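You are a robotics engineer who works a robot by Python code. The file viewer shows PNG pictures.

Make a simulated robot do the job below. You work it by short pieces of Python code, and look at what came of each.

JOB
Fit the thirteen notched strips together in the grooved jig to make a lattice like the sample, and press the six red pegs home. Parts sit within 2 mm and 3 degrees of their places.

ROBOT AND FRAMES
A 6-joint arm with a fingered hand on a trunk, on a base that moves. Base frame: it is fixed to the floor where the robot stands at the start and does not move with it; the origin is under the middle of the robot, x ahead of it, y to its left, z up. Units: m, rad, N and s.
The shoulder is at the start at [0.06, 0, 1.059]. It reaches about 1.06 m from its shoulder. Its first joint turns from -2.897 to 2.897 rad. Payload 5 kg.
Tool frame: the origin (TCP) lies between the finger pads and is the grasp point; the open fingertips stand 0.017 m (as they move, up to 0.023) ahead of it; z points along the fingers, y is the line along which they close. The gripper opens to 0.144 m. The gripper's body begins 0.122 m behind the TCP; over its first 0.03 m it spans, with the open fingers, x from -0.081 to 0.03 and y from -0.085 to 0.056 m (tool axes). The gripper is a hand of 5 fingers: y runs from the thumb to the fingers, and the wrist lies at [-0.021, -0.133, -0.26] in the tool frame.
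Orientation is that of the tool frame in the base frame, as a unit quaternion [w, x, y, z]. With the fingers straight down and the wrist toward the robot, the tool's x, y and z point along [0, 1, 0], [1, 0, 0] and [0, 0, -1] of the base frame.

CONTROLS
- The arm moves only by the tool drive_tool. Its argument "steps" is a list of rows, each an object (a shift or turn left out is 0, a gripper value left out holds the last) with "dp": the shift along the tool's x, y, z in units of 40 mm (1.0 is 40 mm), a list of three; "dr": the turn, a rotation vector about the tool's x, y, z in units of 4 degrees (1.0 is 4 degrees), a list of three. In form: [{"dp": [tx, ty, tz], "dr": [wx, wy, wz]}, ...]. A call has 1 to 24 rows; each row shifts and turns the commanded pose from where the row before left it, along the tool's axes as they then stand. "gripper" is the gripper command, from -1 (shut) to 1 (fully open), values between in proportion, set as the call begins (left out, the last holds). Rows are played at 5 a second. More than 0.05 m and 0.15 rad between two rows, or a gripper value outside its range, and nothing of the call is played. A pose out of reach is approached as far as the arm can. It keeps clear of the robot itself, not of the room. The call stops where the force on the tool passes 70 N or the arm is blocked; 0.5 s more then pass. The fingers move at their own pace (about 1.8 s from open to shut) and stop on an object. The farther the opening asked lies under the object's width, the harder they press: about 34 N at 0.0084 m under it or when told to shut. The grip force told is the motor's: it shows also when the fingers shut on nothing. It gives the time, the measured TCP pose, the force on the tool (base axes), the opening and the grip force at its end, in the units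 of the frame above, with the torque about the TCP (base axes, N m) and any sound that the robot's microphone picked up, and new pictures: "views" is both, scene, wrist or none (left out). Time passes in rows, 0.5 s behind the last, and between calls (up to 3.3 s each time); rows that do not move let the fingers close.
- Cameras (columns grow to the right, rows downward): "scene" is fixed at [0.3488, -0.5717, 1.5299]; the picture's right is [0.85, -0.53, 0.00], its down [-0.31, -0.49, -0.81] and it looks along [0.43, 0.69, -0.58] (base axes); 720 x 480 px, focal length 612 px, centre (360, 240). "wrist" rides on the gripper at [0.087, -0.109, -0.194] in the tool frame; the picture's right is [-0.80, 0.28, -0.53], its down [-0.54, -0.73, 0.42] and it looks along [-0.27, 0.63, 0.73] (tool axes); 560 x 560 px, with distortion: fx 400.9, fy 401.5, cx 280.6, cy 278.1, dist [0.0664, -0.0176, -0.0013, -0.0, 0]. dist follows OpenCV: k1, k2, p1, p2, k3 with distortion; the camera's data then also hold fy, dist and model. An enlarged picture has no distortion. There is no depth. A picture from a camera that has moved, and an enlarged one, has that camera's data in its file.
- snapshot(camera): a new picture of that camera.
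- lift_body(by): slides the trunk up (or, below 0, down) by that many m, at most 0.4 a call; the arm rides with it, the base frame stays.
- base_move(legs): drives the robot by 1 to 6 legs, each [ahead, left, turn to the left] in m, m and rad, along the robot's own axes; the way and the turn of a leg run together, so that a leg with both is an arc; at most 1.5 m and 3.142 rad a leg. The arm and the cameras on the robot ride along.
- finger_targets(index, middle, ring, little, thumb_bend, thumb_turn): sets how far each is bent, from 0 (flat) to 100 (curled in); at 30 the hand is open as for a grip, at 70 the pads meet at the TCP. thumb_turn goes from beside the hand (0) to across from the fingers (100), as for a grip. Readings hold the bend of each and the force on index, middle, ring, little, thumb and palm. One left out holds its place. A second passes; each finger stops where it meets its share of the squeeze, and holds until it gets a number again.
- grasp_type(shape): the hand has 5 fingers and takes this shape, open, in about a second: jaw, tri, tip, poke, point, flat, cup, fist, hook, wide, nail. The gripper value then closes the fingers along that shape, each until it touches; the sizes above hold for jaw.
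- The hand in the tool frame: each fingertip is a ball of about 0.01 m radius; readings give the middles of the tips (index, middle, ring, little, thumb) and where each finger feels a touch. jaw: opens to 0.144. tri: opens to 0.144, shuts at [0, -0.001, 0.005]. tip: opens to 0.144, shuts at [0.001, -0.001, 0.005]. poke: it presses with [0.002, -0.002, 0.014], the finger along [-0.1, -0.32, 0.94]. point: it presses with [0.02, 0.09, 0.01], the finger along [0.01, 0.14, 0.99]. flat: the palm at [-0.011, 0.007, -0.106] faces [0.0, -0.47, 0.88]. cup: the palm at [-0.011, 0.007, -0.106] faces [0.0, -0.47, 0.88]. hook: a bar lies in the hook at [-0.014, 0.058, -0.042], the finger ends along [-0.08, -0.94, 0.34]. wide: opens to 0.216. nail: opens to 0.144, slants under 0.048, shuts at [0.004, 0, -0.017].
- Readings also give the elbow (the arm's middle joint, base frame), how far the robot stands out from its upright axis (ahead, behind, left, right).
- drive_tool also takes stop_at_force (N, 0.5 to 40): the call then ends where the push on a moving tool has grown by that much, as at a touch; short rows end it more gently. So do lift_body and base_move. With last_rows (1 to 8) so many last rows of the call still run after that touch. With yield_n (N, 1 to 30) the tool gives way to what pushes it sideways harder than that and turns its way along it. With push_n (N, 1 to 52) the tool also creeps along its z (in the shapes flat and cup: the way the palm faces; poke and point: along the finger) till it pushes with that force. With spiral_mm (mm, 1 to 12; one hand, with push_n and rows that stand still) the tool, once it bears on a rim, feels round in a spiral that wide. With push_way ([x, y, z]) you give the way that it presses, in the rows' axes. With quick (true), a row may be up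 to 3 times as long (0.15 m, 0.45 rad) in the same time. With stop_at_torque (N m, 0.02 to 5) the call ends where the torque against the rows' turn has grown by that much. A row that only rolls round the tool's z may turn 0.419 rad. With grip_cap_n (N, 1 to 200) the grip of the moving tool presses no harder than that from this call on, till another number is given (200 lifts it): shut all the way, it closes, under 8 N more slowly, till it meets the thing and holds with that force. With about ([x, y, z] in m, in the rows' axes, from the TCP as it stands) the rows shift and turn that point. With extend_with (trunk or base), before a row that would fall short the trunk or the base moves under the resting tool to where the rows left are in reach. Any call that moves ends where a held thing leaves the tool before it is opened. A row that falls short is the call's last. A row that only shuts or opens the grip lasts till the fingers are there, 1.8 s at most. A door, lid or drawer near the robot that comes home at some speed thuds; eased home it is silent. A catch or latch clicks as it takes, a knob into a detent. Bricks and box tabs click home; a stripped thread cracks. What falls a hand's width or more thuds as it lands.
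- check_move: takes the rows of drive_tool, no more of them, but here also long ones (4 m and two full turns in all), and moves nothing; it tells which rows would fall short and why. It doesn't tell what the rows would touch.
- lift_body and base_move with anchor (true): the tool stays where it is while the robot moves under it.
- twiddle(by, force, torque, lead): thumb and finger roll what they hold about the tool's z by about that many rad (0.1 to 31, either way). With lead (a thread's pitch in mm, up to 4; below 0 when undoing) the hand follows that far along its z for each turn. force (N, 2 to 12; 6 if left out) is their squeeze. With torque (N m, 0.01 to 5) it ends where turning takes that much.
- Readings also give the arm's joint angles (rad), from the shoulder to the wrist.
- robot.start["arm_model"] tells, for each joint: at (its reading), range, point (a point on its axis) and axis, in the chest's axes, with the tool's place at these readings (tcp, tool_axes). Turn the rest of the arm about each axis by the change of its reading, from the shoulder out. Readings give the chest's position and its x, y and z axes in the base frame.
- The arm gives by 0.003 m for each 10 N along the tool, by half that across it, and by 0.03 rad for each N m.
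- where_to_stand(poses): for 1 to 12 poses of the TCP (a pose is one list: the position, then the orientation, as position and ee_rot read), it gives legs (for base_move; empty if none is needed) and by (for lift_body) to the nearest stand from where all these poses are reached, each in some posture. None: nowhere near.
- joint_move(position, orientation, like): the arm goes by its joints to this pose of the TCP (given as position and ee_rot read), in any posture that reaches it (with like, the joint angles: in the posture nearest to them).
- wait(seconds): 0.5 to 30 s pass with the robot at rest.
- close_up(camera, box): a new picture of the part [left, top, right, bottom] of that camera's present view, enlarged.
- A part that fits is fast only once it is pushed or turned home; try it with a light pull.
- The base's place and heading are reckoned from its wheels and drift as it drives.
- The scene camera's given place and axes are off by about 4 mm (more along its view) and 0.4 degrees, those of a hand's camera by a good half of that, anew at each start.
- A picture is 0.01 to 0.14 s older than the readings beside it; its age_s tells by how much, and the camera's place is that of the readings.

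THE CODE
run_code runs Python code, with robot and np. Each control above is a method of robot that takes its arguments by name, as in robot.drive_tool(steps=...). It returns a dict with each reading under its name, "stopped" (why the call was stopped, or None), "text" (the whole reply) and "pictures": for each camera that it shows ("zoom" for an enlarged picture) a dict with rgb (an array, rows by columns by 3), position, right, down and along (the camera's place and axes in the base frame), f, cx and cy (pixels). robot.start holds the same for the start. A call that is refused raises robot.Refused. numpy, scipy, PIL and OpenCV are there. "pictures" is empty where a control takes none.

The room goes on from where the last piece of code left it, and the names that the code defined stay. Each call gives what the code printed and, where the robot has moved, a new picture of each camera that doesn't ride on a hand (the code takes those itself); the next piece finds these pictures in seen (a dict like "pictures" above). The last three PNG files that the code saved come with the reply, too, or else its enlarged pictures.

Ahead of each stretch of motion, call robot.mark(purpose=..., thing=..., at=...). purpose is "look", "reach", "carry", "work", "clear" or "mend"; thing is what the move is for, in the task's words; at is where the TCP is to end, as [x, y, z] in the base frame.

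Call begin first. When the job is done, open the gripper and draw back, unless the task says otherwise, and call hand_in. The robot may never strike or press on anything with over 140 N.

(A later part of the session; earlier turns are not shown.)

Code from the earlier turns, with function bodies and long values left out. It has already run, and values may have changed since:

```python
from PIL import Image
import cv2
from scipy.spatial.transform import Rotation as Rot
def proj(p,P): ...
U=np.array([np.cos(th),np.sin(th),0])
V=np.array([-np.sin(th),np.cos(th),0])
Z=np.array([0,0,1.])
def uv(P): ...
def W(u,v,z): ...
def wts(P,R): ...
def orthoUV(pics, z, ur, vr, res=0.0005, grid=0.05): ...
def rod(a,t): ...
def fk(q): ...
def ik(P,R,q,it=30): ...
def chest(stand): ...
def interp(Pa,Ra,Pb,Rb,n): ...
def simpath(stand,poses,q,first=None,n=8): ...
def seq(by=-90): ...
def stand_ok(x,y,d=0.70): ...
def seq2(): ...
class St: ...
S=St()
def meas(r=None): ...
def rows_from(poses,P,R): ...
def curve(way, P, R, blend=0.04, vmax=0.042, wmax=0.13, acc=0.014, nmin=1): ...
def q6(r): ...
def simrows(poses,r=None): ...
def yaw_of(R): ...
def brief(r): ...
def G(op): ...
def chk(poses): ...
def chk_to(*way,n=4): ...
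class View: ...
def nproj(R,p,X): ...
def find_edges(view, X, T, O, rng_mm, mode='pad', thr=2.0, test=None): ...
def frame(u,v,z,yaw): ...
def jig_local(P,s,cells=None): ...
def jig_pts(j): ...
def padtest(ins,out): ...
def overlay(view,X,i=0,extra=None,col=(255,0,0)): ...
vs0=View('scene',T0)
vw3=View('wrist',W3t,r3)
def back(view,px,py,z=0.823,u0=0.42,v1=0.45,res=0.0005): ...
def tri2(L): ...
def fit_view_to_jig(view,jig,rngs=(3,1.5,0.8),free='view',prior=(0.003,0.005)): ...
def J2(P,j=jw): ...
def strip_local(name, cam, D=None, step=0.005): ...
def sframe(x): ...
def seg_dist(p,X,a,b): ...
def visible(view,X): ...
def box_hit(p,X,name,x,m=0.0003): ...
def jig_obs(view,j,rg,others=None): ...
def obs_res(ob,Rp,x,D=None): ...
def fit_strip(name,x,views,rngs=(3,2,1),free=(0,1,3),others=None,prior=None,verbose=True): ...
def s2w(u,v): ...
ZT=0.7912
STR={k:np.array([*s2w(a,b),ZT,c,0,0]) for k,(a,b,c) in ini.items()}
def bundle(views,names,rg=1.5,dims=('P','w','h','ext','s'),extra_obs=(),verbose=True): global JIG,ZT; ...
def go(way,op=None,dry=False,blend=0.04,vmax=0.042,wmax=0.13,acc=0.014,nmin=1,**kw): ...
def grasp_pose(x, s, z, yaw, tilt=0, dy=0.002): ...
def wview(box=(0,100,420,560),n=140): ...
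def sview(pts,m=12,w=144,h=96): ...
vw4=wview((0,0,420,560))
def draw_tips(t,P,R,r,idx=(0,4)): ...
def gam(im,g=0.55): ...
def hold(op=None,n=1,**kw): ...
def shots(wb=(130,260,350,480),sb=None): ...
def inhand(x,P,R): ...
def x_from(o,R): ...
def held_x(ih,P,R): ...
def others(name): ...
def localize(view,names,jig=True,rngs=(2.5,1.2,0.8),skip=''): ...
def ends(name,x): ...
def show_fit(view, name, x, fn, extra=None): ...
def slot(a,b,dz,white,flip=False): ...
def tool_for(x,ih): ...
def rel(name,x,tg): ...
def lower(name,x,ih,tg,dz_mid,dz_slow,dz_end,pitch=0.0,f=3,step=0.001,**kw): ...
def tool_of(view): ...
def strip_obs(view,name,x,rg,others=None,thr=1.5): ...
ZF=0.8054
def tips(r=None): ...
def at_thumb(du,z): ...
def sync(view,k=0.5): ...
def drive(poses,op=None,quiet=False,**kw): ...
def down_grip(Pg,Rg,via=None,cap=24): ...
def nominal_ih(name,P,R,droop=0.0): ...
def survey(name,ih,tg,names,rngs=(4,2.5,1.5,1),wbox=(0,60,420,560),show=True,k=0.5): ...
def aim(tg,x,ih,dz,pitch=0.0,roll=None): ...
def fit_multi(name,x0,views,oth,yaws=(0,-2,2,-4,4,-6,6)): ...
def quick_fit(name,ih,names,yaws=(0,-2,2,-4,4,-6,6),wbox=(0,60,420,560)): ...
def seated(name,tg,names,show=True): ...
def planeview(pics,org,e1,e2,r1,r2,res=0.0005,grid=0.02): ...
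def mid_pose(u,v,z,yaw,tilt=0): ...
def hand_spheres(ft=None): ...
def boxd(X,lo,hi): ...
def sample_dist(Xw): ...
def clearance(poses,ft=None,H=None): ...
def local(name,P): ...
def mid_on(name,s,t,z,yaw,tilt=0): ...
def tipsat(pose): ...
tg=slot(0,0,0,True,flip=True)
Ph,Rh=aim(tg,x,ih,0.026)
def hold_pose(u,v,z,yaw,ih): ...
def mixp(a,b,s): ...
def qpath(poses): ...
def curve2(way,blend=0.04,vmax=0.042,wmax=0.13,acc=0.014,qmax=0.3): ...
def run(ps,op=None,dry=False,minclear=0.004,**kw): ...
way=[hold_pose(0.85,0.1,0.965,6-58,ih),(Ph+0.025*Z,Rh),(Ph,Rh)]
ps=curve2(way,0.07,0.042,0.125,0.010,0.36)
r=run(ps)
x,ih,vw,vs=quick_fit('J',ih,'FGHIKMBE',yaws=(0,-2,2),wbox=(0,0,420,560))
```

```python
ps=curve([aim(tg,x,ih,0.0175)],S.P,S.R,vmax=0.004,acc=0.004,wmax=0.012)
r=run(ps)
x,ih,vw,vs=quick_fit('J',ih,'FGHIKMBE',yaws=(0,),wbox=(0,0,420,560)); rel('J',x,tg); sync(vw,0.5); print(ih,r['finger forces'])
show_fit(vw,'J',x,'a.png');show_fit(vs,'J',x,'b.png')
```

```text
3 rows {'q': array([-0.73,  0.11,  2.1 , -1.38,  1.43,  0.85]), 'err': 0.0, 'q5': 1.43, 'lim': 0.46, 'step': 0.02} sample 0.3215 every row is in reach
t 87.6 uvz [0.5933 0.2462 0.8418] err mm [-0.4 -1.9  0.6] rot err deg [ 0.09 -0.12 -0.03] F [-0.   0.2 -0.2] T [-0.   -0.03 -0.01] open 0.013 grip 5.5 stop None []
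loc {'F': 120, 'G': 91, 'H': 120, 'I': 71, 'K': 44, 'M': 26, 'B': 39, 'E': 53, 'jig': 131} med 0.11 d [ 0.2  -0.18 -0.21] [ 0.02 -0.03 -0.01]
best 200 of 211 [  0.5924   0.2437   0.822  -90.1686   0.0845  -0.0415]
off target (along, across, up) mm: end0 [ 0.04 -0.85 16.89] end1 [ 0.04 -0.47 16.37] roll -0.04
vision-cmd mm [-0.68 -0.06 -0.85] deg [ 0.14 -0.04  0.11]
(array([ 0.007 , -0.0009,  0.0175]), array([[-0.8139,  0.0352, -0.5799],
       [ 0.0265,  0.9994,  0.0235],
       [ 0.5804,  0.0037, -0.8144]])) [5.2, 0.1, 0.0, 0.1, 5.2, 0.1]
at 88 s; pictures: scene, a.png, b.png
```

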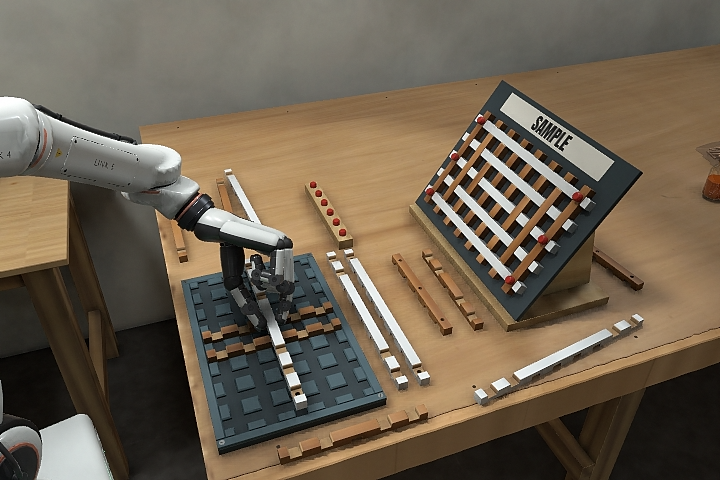

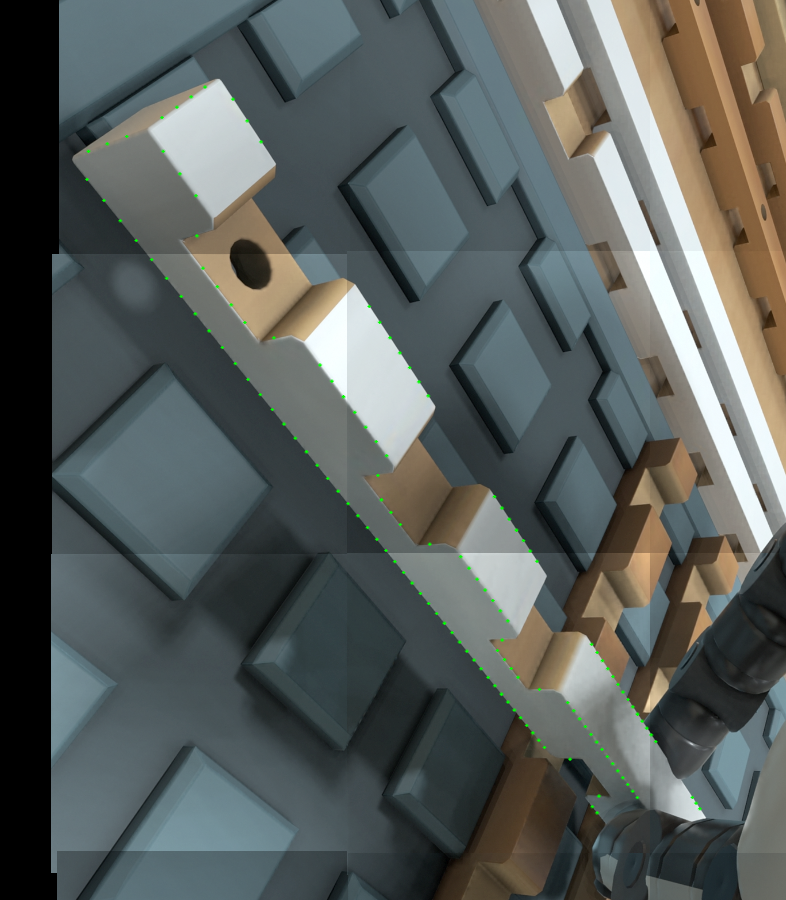

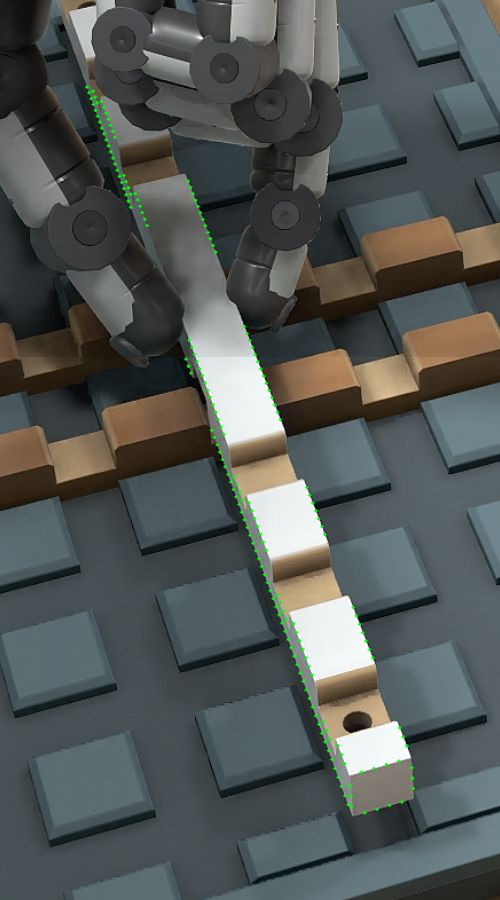

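```python
ps=[aim(tg,x,ih,d,roll=x[5]) for d in (0.016,0.014,0.012,0.010,0.0085,0.007,0.006,0.005,0.004,0.003,0.002)]
r=run(ps,stop_at_force=2.5); print(r['touch'])
x,ih,vw,vs=quick_fit('J',ih,'FGHIKMBE',yaws=(0,),wbox=(0,0,420,560)); a,b=rel('J',x,tg); sync(vw,0.5)
show_fit(vw,'J',x,'a.png');show_fit(vs,'J',x,'b.png')
```

```text
11 rows {'q': array([-0.73,  0.13,  2.12, -1.38,  1.4 ,  0.9 ]), 'err': 0.0, 'q5': 1.4, 'lim': 0.45, 'step': 0.01} sample 0.3199 every row is in reach
t 90.0 uvz [0.5907 0.2477 0.8301] err mm [-3.  -0.5  0. ] rot err deg [ 0.05 -0.05  0.01] F [ 1.  -0.8 -0.3] T [0.01 0.02 0.02] open 0.0131 grip 5.7 stop stopped in row 10: the force on the tool changed by as much as was asked; the commanded pose now lies on the row's line, as far along as the tool got []
[[0.0008, 0.0068, 0.0052], None, None, None, [0.0004, -0.0104, 0.0041]]
loc {'F': 84, 'G': 87, 'H': 120, 'I': 69, 'K': 29, 'M': 24, 'B': 26, 'E': 54, 'jig': 123} med 0.12 d [-0.79 -0.38  0.24] [0.06 0.03 0.03]
best 159 of 170 [  0.5924   0.2442   0.8102 -90.4076  -0.9468  -0.2036]
off target (along, across, up) mm: end0 [-0.4  -0.12  1.89] end1 [-0.45 -1.18  7.71] roll -0.20
vision-cmd mm [-0.91  0.77 -1.63] deg [0.08 0.04 0.12]
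at 90 s; pictures: scene, a.png, b.png
```

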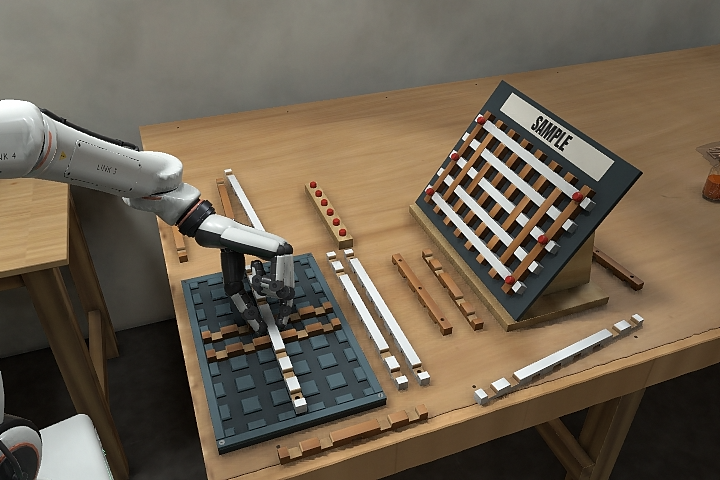

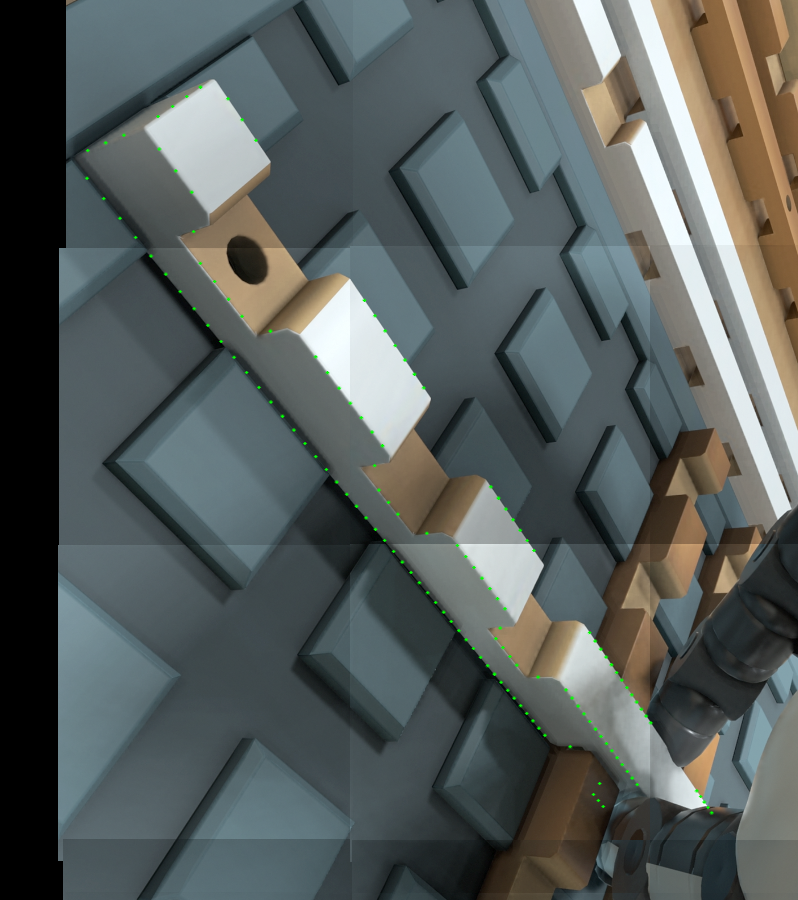

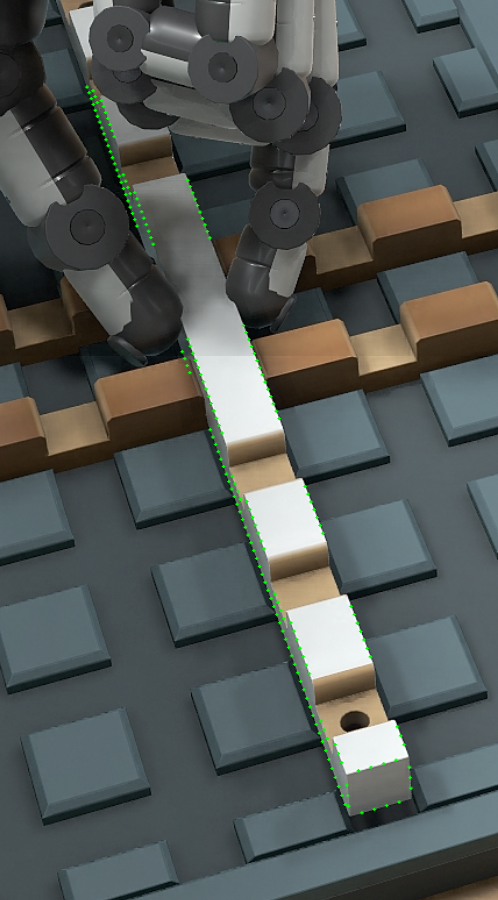

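```python
robot.mark(purpose='clear',thing='middle white strip',at=[float(c) for c in S.P])
r=hold(0.026); print(r['fingertips'][0],r['fingertips'][4])
y,vw,vs=seated('J',tg,'FGHIKMBE')
```

```text
t 91.5 uvz [0.5907 0.2477 0.8302] err mm [-2.5 -0.8  0.9] rot err deg [ 0.02 -0.07 -0.04] F [ 0.5  0.3 -0.6] T [ 0.01 -0.03  0.02] open 0.0246 grip 0.0 stop None []
[-0.0001, 0.0232, 0.0065] [-0.0001, -0.024, 0.0038]
loc {'F': 71, 'G': 70, 'H': 93, 'I': 55, 'K': 28, 'M': 24, 'B': 27, 'E': 57, 'jig': 126} med 0.13 d [-0.82 -0.44  0.22] [0.07 0.03 0.02]
J [  0.5926   0.2442   0.8083 269.9174   0.1326  -2.013 ] [(69, 0.03), (89, 0.02)]
off target (along, across, up) mm: end0 [-0.4  -0.9   3.34] end1 [-0.4  -0.02  2.53] roll -2.01
at 92 s; pictures: scene, a.png, b.png
```

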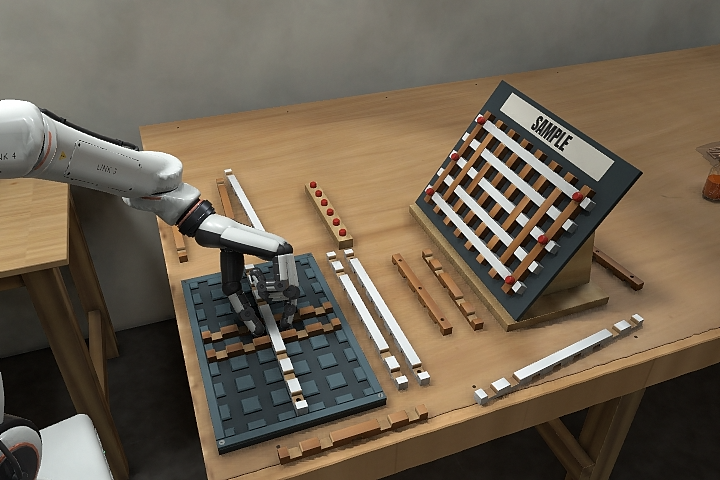

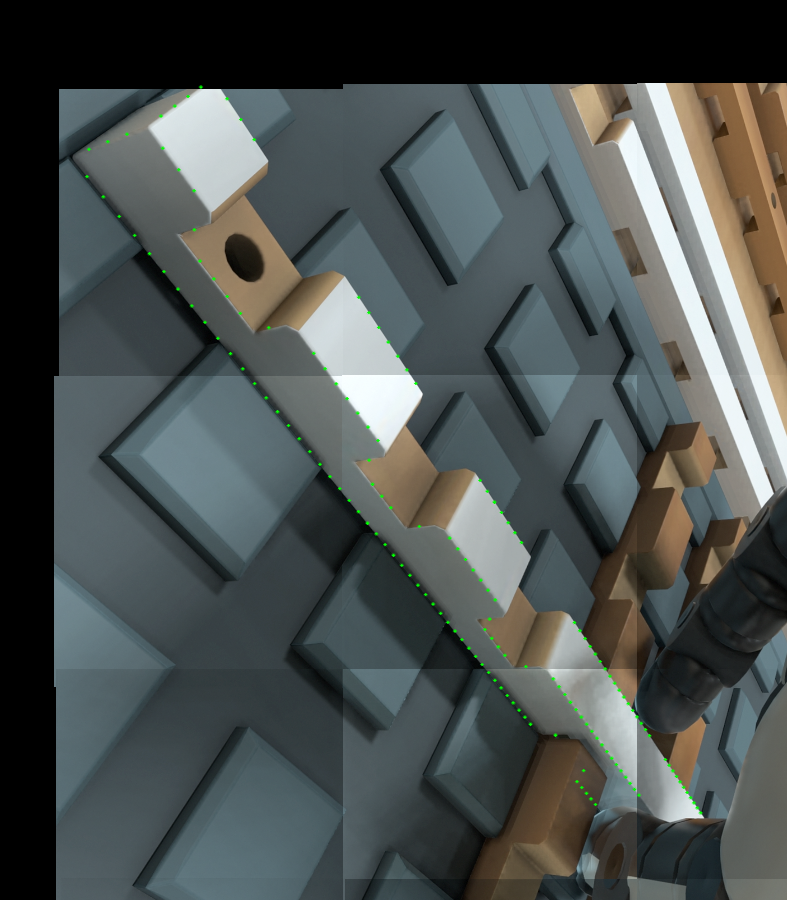

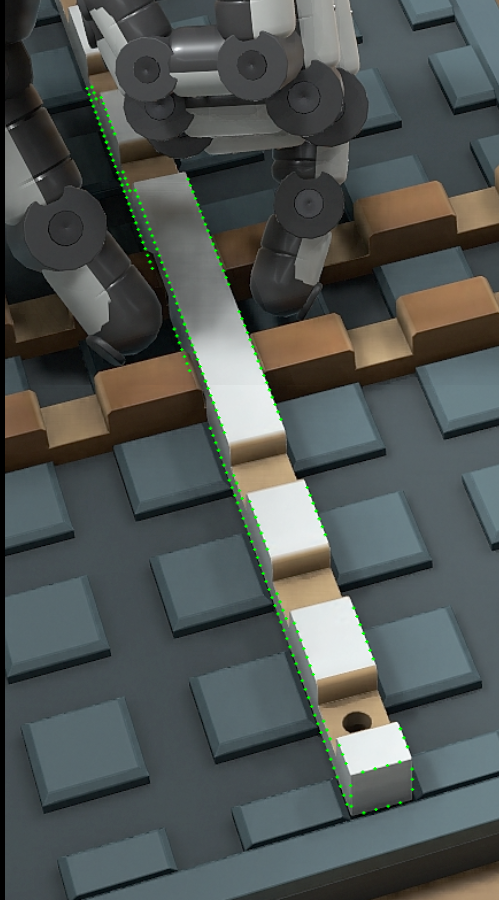

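```python
sync(vw,0.7)
TOPL=ZF+0.0157
def press_pose(u,v,zc,R): return W(u,v,zc)-R@np.array([0.0007,-0.0005,0.005]),R
c=uv(sframe(tg)[0]); R=S.R
robot.mark(purpose='work',thing='press the middle white strip home',at=[float(a) for a in press_pose(c[0],c[1],TOPL+0.01,R)[0]])
r=run(curve([press_pose(c[0],c[1]+0.002,TOPL+0.019,R)],S.P,S.R,vmax=0.008,acc=0.008))
ps=[press_pose(c[0],c[1]+0.002,TOPL+d,R) for d in (0.019,0.018,0.016,0.0145,0.013,0.0115,0.010,0.0085,0.007,0.0055,0.004,0.0025,0.001)]
r=run(ps,op=0.0,stop_at_force=15); print(r['text'])
y,vw,vs=seated('J',tg,'FGHIKMBE')
```

```text
vision-cmd mm [-0.46  0.48 -0.68] deg [0.06 0.   0.07]
3 rows {'q': array([-0.73,  0.1 ,  2.1 , -1.38,  1.43,  0.84]), 'err': 0.0, 'q5': 1.4, 'lim': 0.44, 'step': 0.02} sample 0.3212 every row is in reach
t 92.7 uvz [0.594  0.2478 0.846 ] err mm [ 0.4 -0.3  1.4] rot err deg [-0.03 -0.07 -0.09] F [-0.3  0.4 -0.1] T [-0.01 -0.01  0.01] open 0.0247 grip 0.0 stop None []
13 rows {'q': array([-0.73,  0.13,  2.12, -1.38,  1.4 ,  0.9 ]), 'err': 0.0, 'q5': 1.4, 'lim': 0.44, 'step': 0.01} sample 0.3201 every row is in reach
t 96.5 uvz [0.5944 0.2485 0.8368] err mm [0.9 0.4 0. ] rot err deg [-0.01 -0.23 -0.04] F [-0.1 -2.3  6. ] T [-0.02  0.03 -0.04] open 0.0 grip 13.0 stop stopped in row 13: the force on the tool changed by as much as was asked; the commanded pose now lies on the row's line, as far along as the tool got []
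clock: 96.5
position: [0.6316, 0.1272, 0.8368]
ee_rot: [0.199, 0.748, 0.59, -0.23]
contact_force: [-0.5, -2.2, 6.0]
torque: [-0.01, 0.03, -0.04]
opening: 0.0
grasp_force: 13.0
shape: tip
bend: [70.0, 100.0, 100.0, 100.0, 70.0, 100.0]
finger forces: [0.0, 0.0, 0.1, 0.0, 0.0, 0.0]
fingertips: [[0.0033, 0.0051, 0.0058], [-0.012, -0.0031, -0.0828], [-0.0365, -0.0063, -0.0919], [-0.0516, -0.0084, -0.1002], [-0.0012, -0.01, 0.0046]]
joint angles: [-0.728, 0.112, 0.0, 2.11, -1.381, 1.417, 0.864]
elbow: [0.2675, 0.0549, 1.2773]
joints allow a turn about the tool's z of: [1.745, -2.793]
trunk travel left (down, up): [-0.338, 0.252]
robot x, y, heading: [0.1487, -0.0005, 0.009]
stands out: [0.559, 0.319, 0.36, 0.319]
chest position: [0.1483, -0.0001, 0.9292]
chest axes: [[1.0, 0.0065, -0.0003], [-0.0065, 1.0, -0.0009], [0.0002, 0.0009, 1.0]]
stopped in row 13: the force on the tool changed by as much as was asked; the commanded pose now lies on the row's line, as far along as the tool got
loc {'F': 88, 'G': 73, 'H': 96, 'I': 56, 'K': 28, 'M': 27, 'B': 33, 'E': 60, 'jig': 140} med 0.11 d [-0.41  0.99 -0.55] [ 0.08 -0.1   0.  ]
J [  0.5934   0.2441   0.8055 269.8119  -0.0384   0.0369] [(56, 0.02), (57, 0.02)]
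off target (along, across, up) mm: end0 [-0.32  0.21 -0.04] end1 [-0.32  0.47  0.2 ] roll 0.04
at 96 s; pictures: scene, a.png, b.png
```

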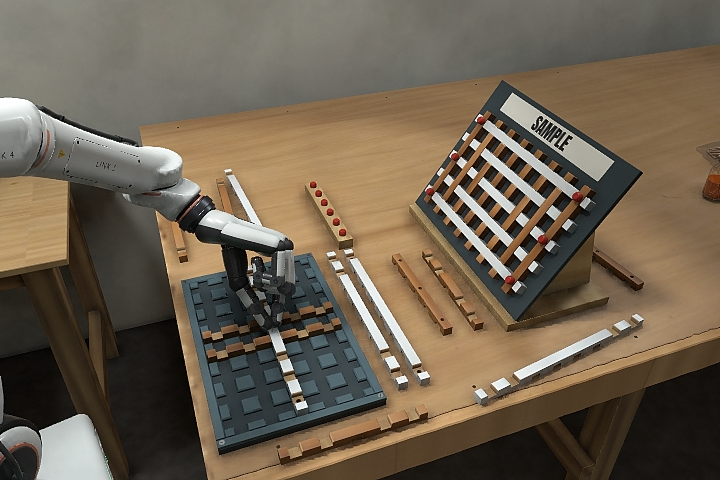

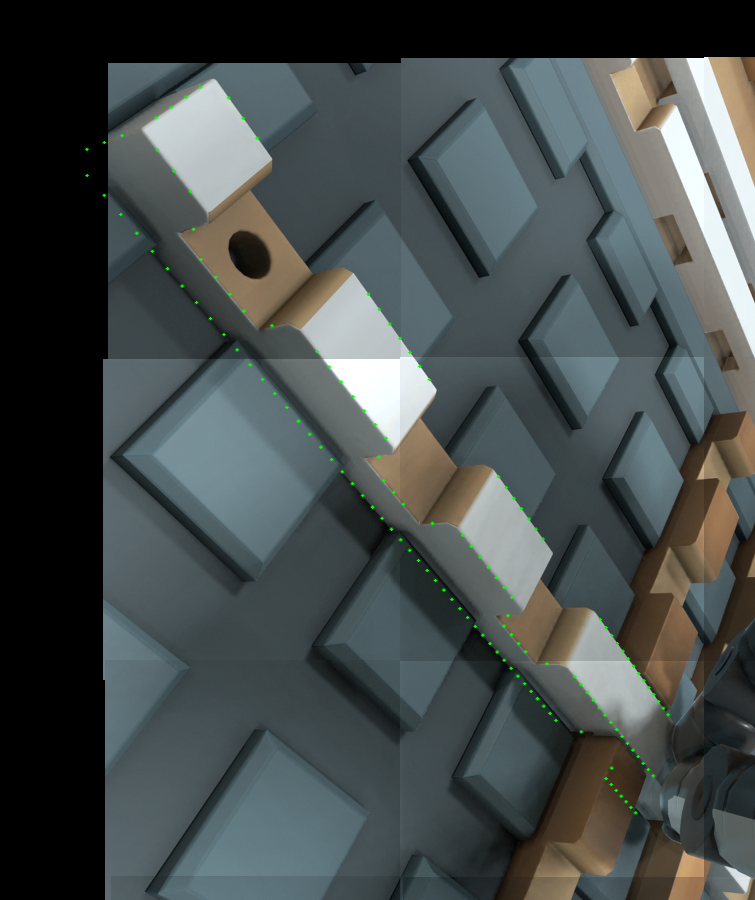

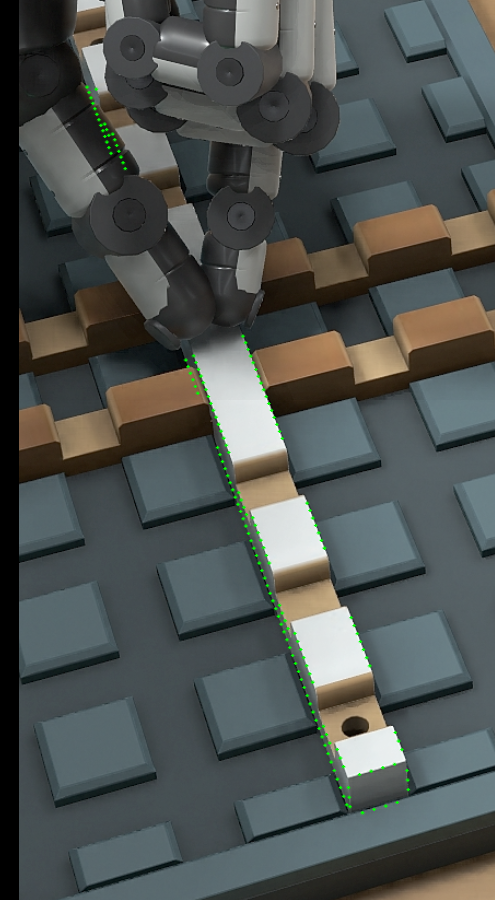

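```python
STR['J']=y.copy(); DONE='BEJ'; vwJ=vw
Pt,Rt=tool_of(vw)
v=View('scene',robot.close_up(camera='scene',box=[205,225,340,330])['pictures']['zoom'],S.r); t=v.pic(); im=gam(t['rgb'],0.7).copy()
for h in hand_spheres()[:75]:
    c=Pt+Rt@h[:3]; q=proj(t,c)[0]; cv2.circle(im,(int(q[0]),int(q[1])),int(h[3]/((c-t['position'])@t['along'])*t['f']),(0,255,0),1)
Image.fromarray(im).save('a.png')
e_=0.574*U+0.819*Z; n_=-0.819*U+0.574*Z; ob=W(0.981,0,0.817)
Image.fromarray(planeview(vs0.pics(),ob+0.016*n_,V,e_,(0.1,0.56),(-0.03,0.15))).save('b.png')
Image.fromarray(planeview(vw4.pics()+vw3.pics(),ob+0.016*n_,V,e_,(0.1,0.56),(-0.03,0.15))).save('c.png')
```

```text
at 96 s; pictures: a.png, b.png, c.png
```

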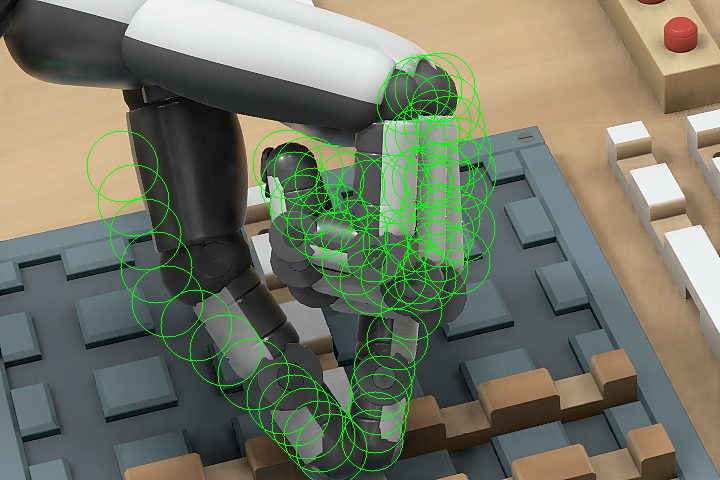

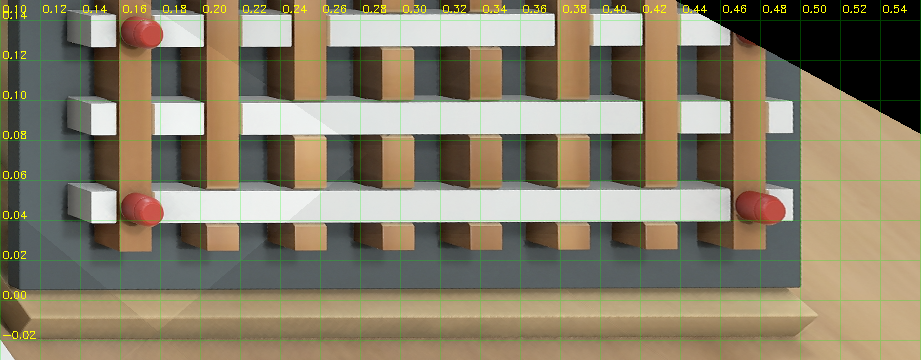

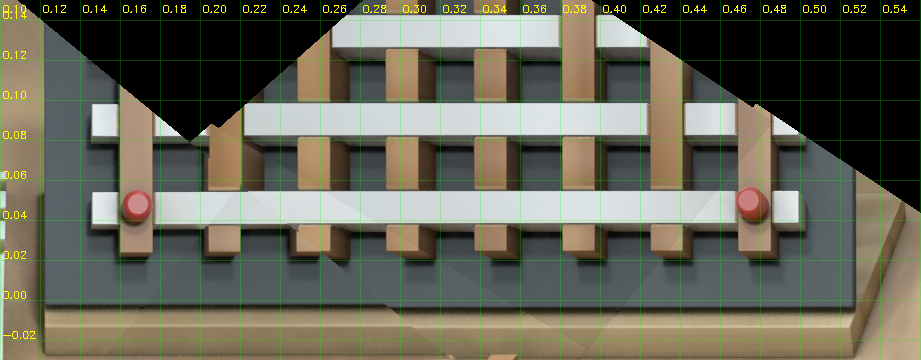

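```python
def hand_spheres(ft=None):
    ft=np.array(ft if ft is not None else S.r['fingertips']); A=np.array; L=[]
    def chain(pts,r):
        for a,b in zip(pts[:-1],pts[1:]):
            for s in np.linspace(0,1,5): L.append(np.r_[A(a)+(A(b)-A(a))*s,r])
    chain([ft[0],ft[0]+A([0.003,0.010,-0.024]),[0.010,0.033+0.55*ft[0][1],-0.055],[0.018,0.042,-0.11]],0.0115)
    chain([ft[4],ft[4]+A([0,-0.013,-0.022]),[0,min(-0.05,ft[4][1]),-0.06],[0,-0.055,-0.11]],0.013)
    for x,z,k in ((-0.016,-0.052,1),(-0.044,-0.065,2),(-0.07,-0.085,3)):
        chain([ft[k],[x,0.012,z],[x,0.042,z],[x,0.042,-0.115]],0.012)
    for x in (-0.055,-0.025,0.005): chain([[x,0.025,-0.125],[x*0.6-0.008,-0.06,-0.175]],0.03)
    chain([[-0.021,-0.07,-0.18],[-0.021,-0.133,-0.26]],0.05); L.append([-0.021,-0.133,-0.26,0.065]); L.append([0.087,-0.109,-0.194,0.025])
    return np.array(L)
def sample_dist(Xw):
    X=uv(Xw); e=np.array([0.574,0.819]); n=np.array([-0.819,0.574]); q=X[:,[0,2]]-[0.981,0.817]; B=np.stack([q@e,X[:,1],q@n],1)
    post=boxd(X,[1.0,0.165,0.81],[1.168,0.49,1.05]); post=np.maximum(post,B[:,2])
    return np.min([boxd(B,[0,0.1215,-0.009],[0.311,0.525,0]),boxd(B,[0.023,0.145,0],[0.245,0.499,0.0165]),boxd(B,[0.038,0.16,0],[0.23,0.176,0.028]),boxd(B,[0.038,0.467,0],[0.23,0.483,0.028]),boxd(X,[0.968,0.1215,0.79],[1.178,0.525,0.811]),post],0)
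FT_OPEN=[[0.0005,0.0232,0.0058],[-0.0125,-0.005,-0.067],[-0.0355,-0.0102,-0.079],[-0.052,-0.011,-0.088],[0.0002,-0.0243,0.004]]
sync(vwJ,0.5); S.P=S.P+0.001*Z*0
Pg,Rg=mid_on('I',-0.022,0.0025,ZT+0.0133,0); print(uv(Pg),clearance([(Pg,Rg),(Pg+0.02*Z,Rg)],FT_OPEN))
robot.mark(purpose='reach',thing='brown strip with one notch below',at=[float(a) for a in Pg])
way=[(S.P+0.04*Z,S.R),(Pg+0.055*Z-0.01*U,Rg),(Pg+0.022*Z,Rg)]
r=run(curve2(way,0.03),op=0.0265)
def look_pick(name,names,jig=False,k=0.8):
    vw=wview((0,0,420,560)); localize(vw,names,jig=jig); sync(vw,k)
    i_,t_=tipsat(tool_of(vw)); print('index',(local(name,i_)*1000).round(1),'thumb',(local(name,t_)*1000).round(1)); return vw
vw=look_pick('I','FGHI'); shots()
```

```text
vision-cmd mm [ 1.04  1.19 -0.79] deg [-0.04 -0.1   0.04]
[0.9272 0.2322 0.8117] (np.float64(0.0026), 0, array([ 0.007,  0.039, -0.037,  0.012]))
12 rows {'q': array([-0.08,  0.55,  1.4 , -0.52,  0.69,  0.36]), 'err': 0.0, 'q5': 0.69, 'lim': 0.46, 'step': 0.15} sample 0.0196 every row is in reach
t 99.5 uvz [0.9249 0.2282 0.8325] err mm [-2.3 -4.  -1.2] rot err deg [-0.2   0.47 -0.41] F [ 0.3  0.7 -0.2] T [ 0.01  0.   -0.01] open 0.0265 grip 0.1 stop None []
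loc {'H': 90, 'I': 74} med 0.06 d [ 1.39  0.57 -0.87] [ 0.1  -0.07  0.1 ]
vision-cmd mm [ 0.28 -3.46 -1.36] deg [-0.08  0.38 -0.32]
index [-25.3 -21.4  32.7] thumb [-26.2  26.4  35.2]
at 99 s; pictures: scene, a.png, b.png
```

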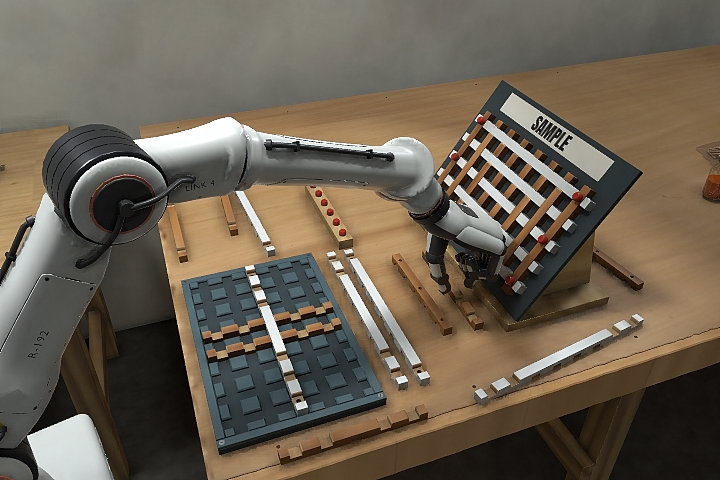

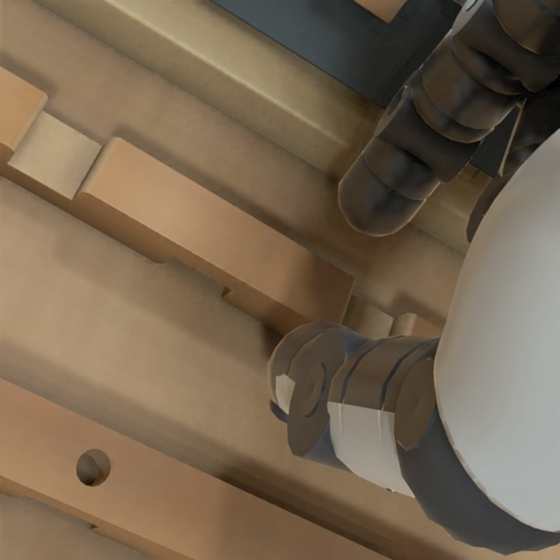

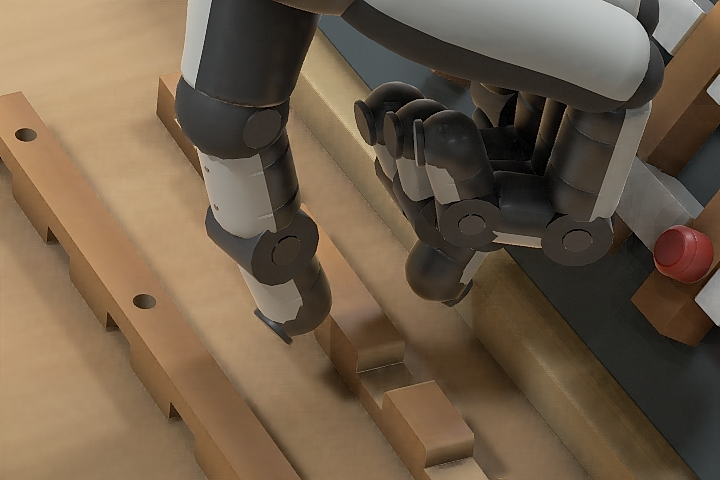

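```python
def pick(name,Pg,Rg,names,via=None,cap=14,minclear=0.0,jig=False):
    ps=curve((via or [(Pg+0.012*Z,Rg)])+[(Pg+0.004*Z,Rg)],S.P,S.R,vmax=0.005,acc=0.005,wmax=0.04,blend=0.004)+[(Pg+(0.004-0.001*k)*Z,Rg) for k in range(1,9)]
    r=run(ps,stop_at_force=2.5,minclear=minclear); print('touch',r.get('touch'))
    vw=look_pick(name,names,jig,k=0.5); i_,t_=tipsat(tool_of(vw))
    assert local(name,t_)[2]<0.0152,'not down'
    r=hold(0.0,n=1,grip_cap_n=cap)
    if r['grasp_force']<3: r=hold(None,n=2)
    print(r['touch'],r['finger forces']); assert r['grasp_force']>3 and r['opening']>0.008
    vw=wview((0,0,420,560)); localize(vw,[k for k in names if k!=name],jig=jig); Pt,Rt=tool_of(vw)
    y=STR[name].copy(); o,R=sframe(y); y[:2]+=uv(R[:,1]*((Pt-o)@R[:,1]))[:2]
    y=fit_strip(name,y,[vw],rngs=(4,2.5,1.5,1)); STR[name]=y; sync(vw,0.3)
    return inhand(y,Pt,Rt)
ih=pick('I',Pg,Rg,'FGHI',minclear=-0.002); print(ih); shots()
```

```text
13 rows {'q': array([-0.08,  0.57,  1.43, -0.53,  0.64,  0.41]), 'err': 0.0, 'q5': 0.64, 'lim': 1.14, 'step': 0.01} sample 0.001 every row is in reach
t 101.8 uvz [0.9273 0.2314 0.8124] err mm [ 0.2 -0.8  0. ] rot err deg [-0.12 -0.5   0.16] F [-1.3 -1.1  0.8] T [-0.03 -0.08 -0.07] open 0.0266 grip 0.0 stop stopped in row 9: the force on the tool changed by as much as was asked; the commanded pose now lies on the row's line, as far along as the tool got []
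touch None
loc {'H': 85, 'I': 72} med 0.05 d [ 1.36  0.62 -0.81] [ 0.1  -0.09  0.13]
vision-cmd mm [ 0.97  0.42 -0.67] deg [ 0.12 -0.36  0.18]
index [-21.2 -22.   12.4] thumb [-22.5  25.8  14.3]
t 103.3 uvz [0.9275 0.2313 0.8122] err mm [-0.2 -1.1  0.1] rot err deg [-0.03 -0.14 -0.09] F [-0.6  0.2 -0.1] T [-0.01  0.01 -0.01] open 0.0128 grip 13.9 stop None []
[[0.002, 0.0073, 0.0061], None, None, None, [0.0001, -0.0095, 0.0035]] [13.2, 0.0, 0.0, 0.1, 12.9, 0.0]
loc {'H': 93} med 0.05 d [ 1.11  0.21 -1.18] [ 0.1 -0.2  0.1]
I [ 0.9275  0.2546  0.7934 90.1345  0.      0.    ] [(64, 0.04)]
vision-cmd mm [ 0.72 -0.28 -0.74] deg [ 0.07 -0.17  0.08]
(array([ 0.0224, -0.0017,  0.018 ]), array([[ 0.9995, -0.0304,  0.0023],
       [-0.0304, -0.9995,  0.0061],
       [ 0.0021, -0.0062, -1.    ]]))
at 103 s; pictures: scene, a.png, b.png
```

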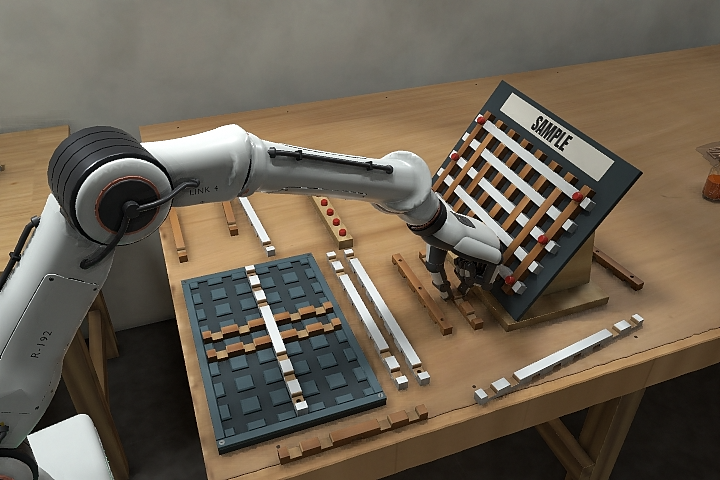

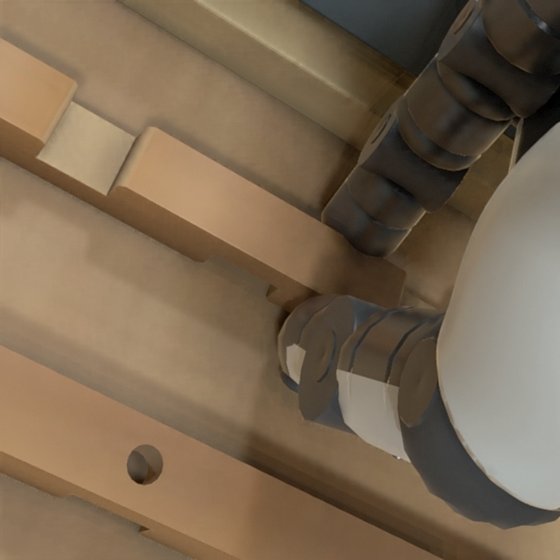

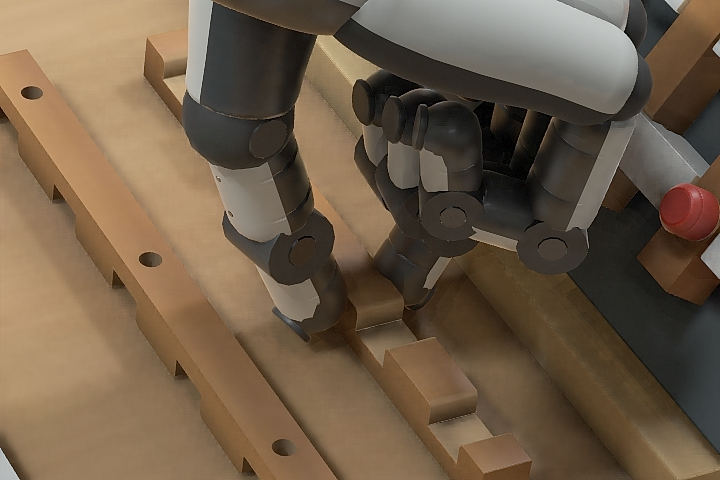

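```python
def carry(name,ih,tg,names,via=None,dz=0.026,lift=0.05,pre=0.02,pitch=0.0,wmax=0.125,vmax=0.042,blend=0.03,yaws=(0,-2,2),acc=0.011):
    y=tg.copy(); y[2]+=dz; y[4]=pitch; Ph,Rh=tool_for(y,ih)
    way=(via if via is not None else [(S.P+lift*Z,S.R)])+[(Ph+pre*Z,Rh),(Ph,Rh)]
    ps=curve2(way,blend,vmax,wmax,acc,0.33)
    dS=min(sample_dist(np.linspace(*ends(name,held_x(ih,*p))[:2],12)).min() for p in ps); print('strip to sample',round(dS,3)); assert dS>0.018
    r=run(ps,minclear=0.0)
    x,ih,vw,vs=quick_fit(name,ih,names,yaws=yaws,wbox=(0,0,420,560)); rel(name,x,tg); sync(vw,0.8); print('grip',r['finger forces'][0],r['finger forces'][4],'ih',(ih[0]*1000).round(1))
    show_fit(vw,name,x,'a.png');show_fit(vs,name,x,'b.png'); return x,ih
tg=slot(0,0.066,0,False)
robot.mark(purpose='carry',thing='brown strip with one notch below to its groove',at=[float(a) for a in tool_for(tg,ih)[0]])
x,ih=carry('I',ih,tg,'FGHKMBEJ',via=[(S.P+0.05*Z-0.01*U,S.R)],pitch=-1.0)
```

```text
strip to sample 0.042
18 rows {'q': array([-0.66,  0.31,  1.72, -1.07,  2.01,  1.89]), 'err': 0.0, 'q5': 0.64, 'lim': 0.81, 'step': 0.23} sample 0.0127 every row is in reach
t 107.4 uvz [0.57   0.3088 0.8489] err mm [-0.4 -0.2 -0.1] rot err deg [-0.37  0.14 -0.17] F [-0.8  0.9 -0.3] T [ 0.02  0.02 -0.02] open 0.0125 grip 14.2 stop None []
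loc {'F': 107, 'G': 83, 'M': 116, 'B': 42, 'E': 37, 'J': 81, 'jig': 178} med 0.05 d [1.17 0.13 0.21] [0.1  0.02 0.05]
best 145 of 164 [ 0.5942  0.3099  0.8299 -0.9669 -0.376   0.3892]
off target (along, across, up) mm: end0 [ 0.9   1.56 23.75] end1 [ 0.88 -1.28 25.19] roll 0.39
vision-cmd mm [ 0.6   0.62 -0.75] deg [-0.25  0.03 -0.2 ]
grip 13.1 13.1 ih [22.7 -1.4 18.8]
at 107 s; pictures: scene, a.png, b.png
```

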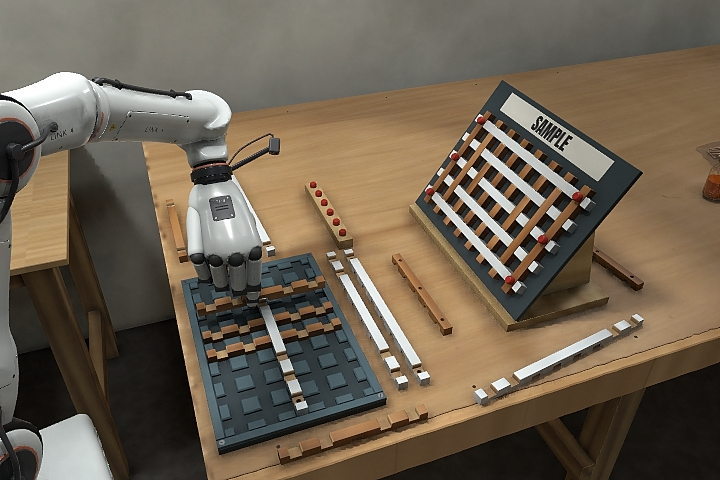

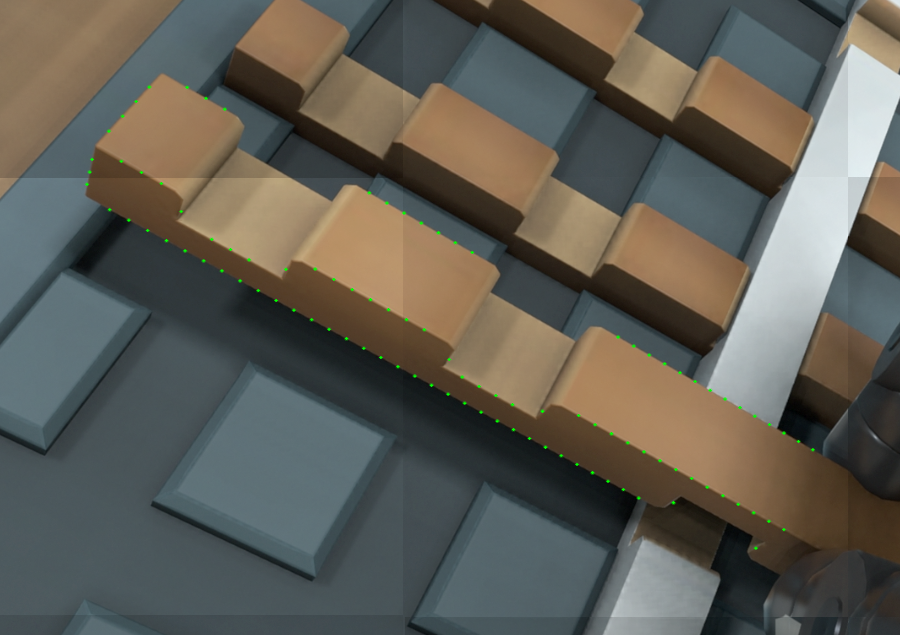

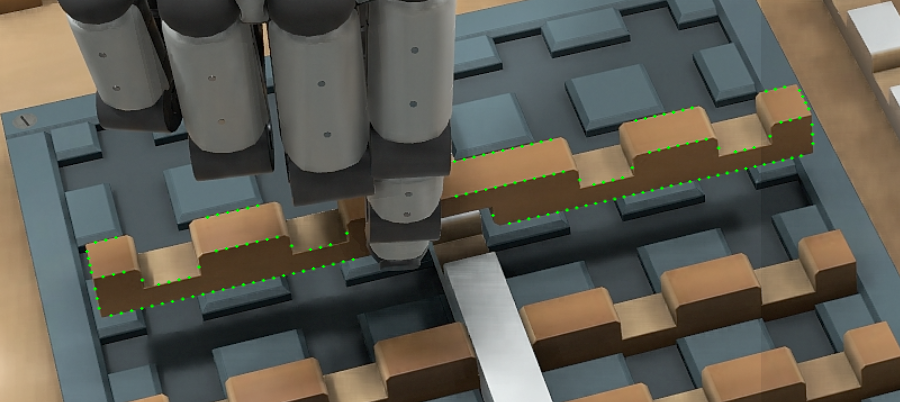

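```python
def insert(name,x,ih,tg,names,ds=(0.021,0.018,0.0155,0.013,0.0105,0.0085,0.007,0.006,0.005,0.004,0.003,0.002),op=0.026,tol=0.0019,maxup=0.0068):
    z0=x[2]-tg[2]
    ps=[aim(tg,x,ih,d,roll=x[5]*0.7) for d in ds if d<z0-0.0005]
    r=run(ps,stop_at_force=2.5); print(r['touch'])
    x,ih,vw,vs=quick_fit(name,ih,names,yaws=(0,),wbox=(0,0,420,560)); a,b=rel(name,x,tg); sync(vw,0.5)
    ok=max(abs(a[:2]).max(),abs(b[:2]).max())<tol and (a[2]+b[2])/2<maxup
    if not ok:
        show_fit(vw,name,x,'a.png');show_fit(vs,name,x,'b.png'); print('NOT released'); return x,ih,None,vw
    robot.mark(purpose='clear',thing='the strip just set in',at=[float(c) for c in S.P])
    r=hold(op); y,vw,vs=seated(name,tg,names); return x,ih,y,vw
x,ih,y,vw=insert('I',x,ih,tg,'FGHKMBEJ')
```

```text
12 rows {'q': array([-0.66,  0.33,  1.74, -1.04,  1.95,  1.93]), 'err': 0.0, 'q5': 1.95, 'lim': 0.83, 'step': 0.01} sample 0.3362 every row is in reach
t 110.5 uvz [0.5705 0.3088 0.8287] err mm [ 0.1 -0.5  0. ] rot err deg [ 0.08  0.09 -0.01] F [ 0.4 -1.4  0.8] T [0.03 0.06 0.03] open 0.0125 grip 13.8 stop stopped in row 12: the force on the tool changed by as much as was asked; the commanded pose now lies on the row's line, as far along as the tool got []
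[[0.0016, 0.0073, 0.0055], None, None, None, [0.0011, -0.0086, 0.0043]]
loc {'F': 110, 'G': 80, 'M': 113, 'B': 40, 'E': 36, 'J': 83, 'jig': 179} med 0.06 d [1.55 0.4  0.31] [ 0.03 -0.08 -0.03]
best 83 of 108 [ 0.5931  0.3104  0.8104 -0.1428  0.0969  0.6162]
off target (along, across, up) mm: end0 [-0.19  0.5   5.14] end1 [-0.19  0.84  4.77] roll 0.62
vision-cmd mm [-0.19  0.5   0.13] deg [0.12 0.04 0.11]
t 112.0 uvz [0.5704 0.3089 0.829 ] err mm [ 0.2 -0.6  0.2] rot err deg [ 0.14  0.08 -0.07] F [-0.   0.2 -0.4] T [0.04 0.01 0.03] open 0.0288 grip 10.2 stop None []
loc {'F': 82, 'G': 18, 'M': 79, 'B': 40, 'E': 35, 'J': 84, 'jig': 180} med 0.07 d [1.56 0.34 0.21] [ 0.01 -0.09 -0.03]
I [ 0.5929  0.3101  0.8055 -0.2628 -0.006   0.3445] [(48, 0.03), (63, 0.06)]
off target (along, across, up) mm: end0 [-0.37  0.4   0.05] end1 [-0.37  0.28  0.07] roll 0.34
at 112 s; pictures: scene, a.png, b.png
```

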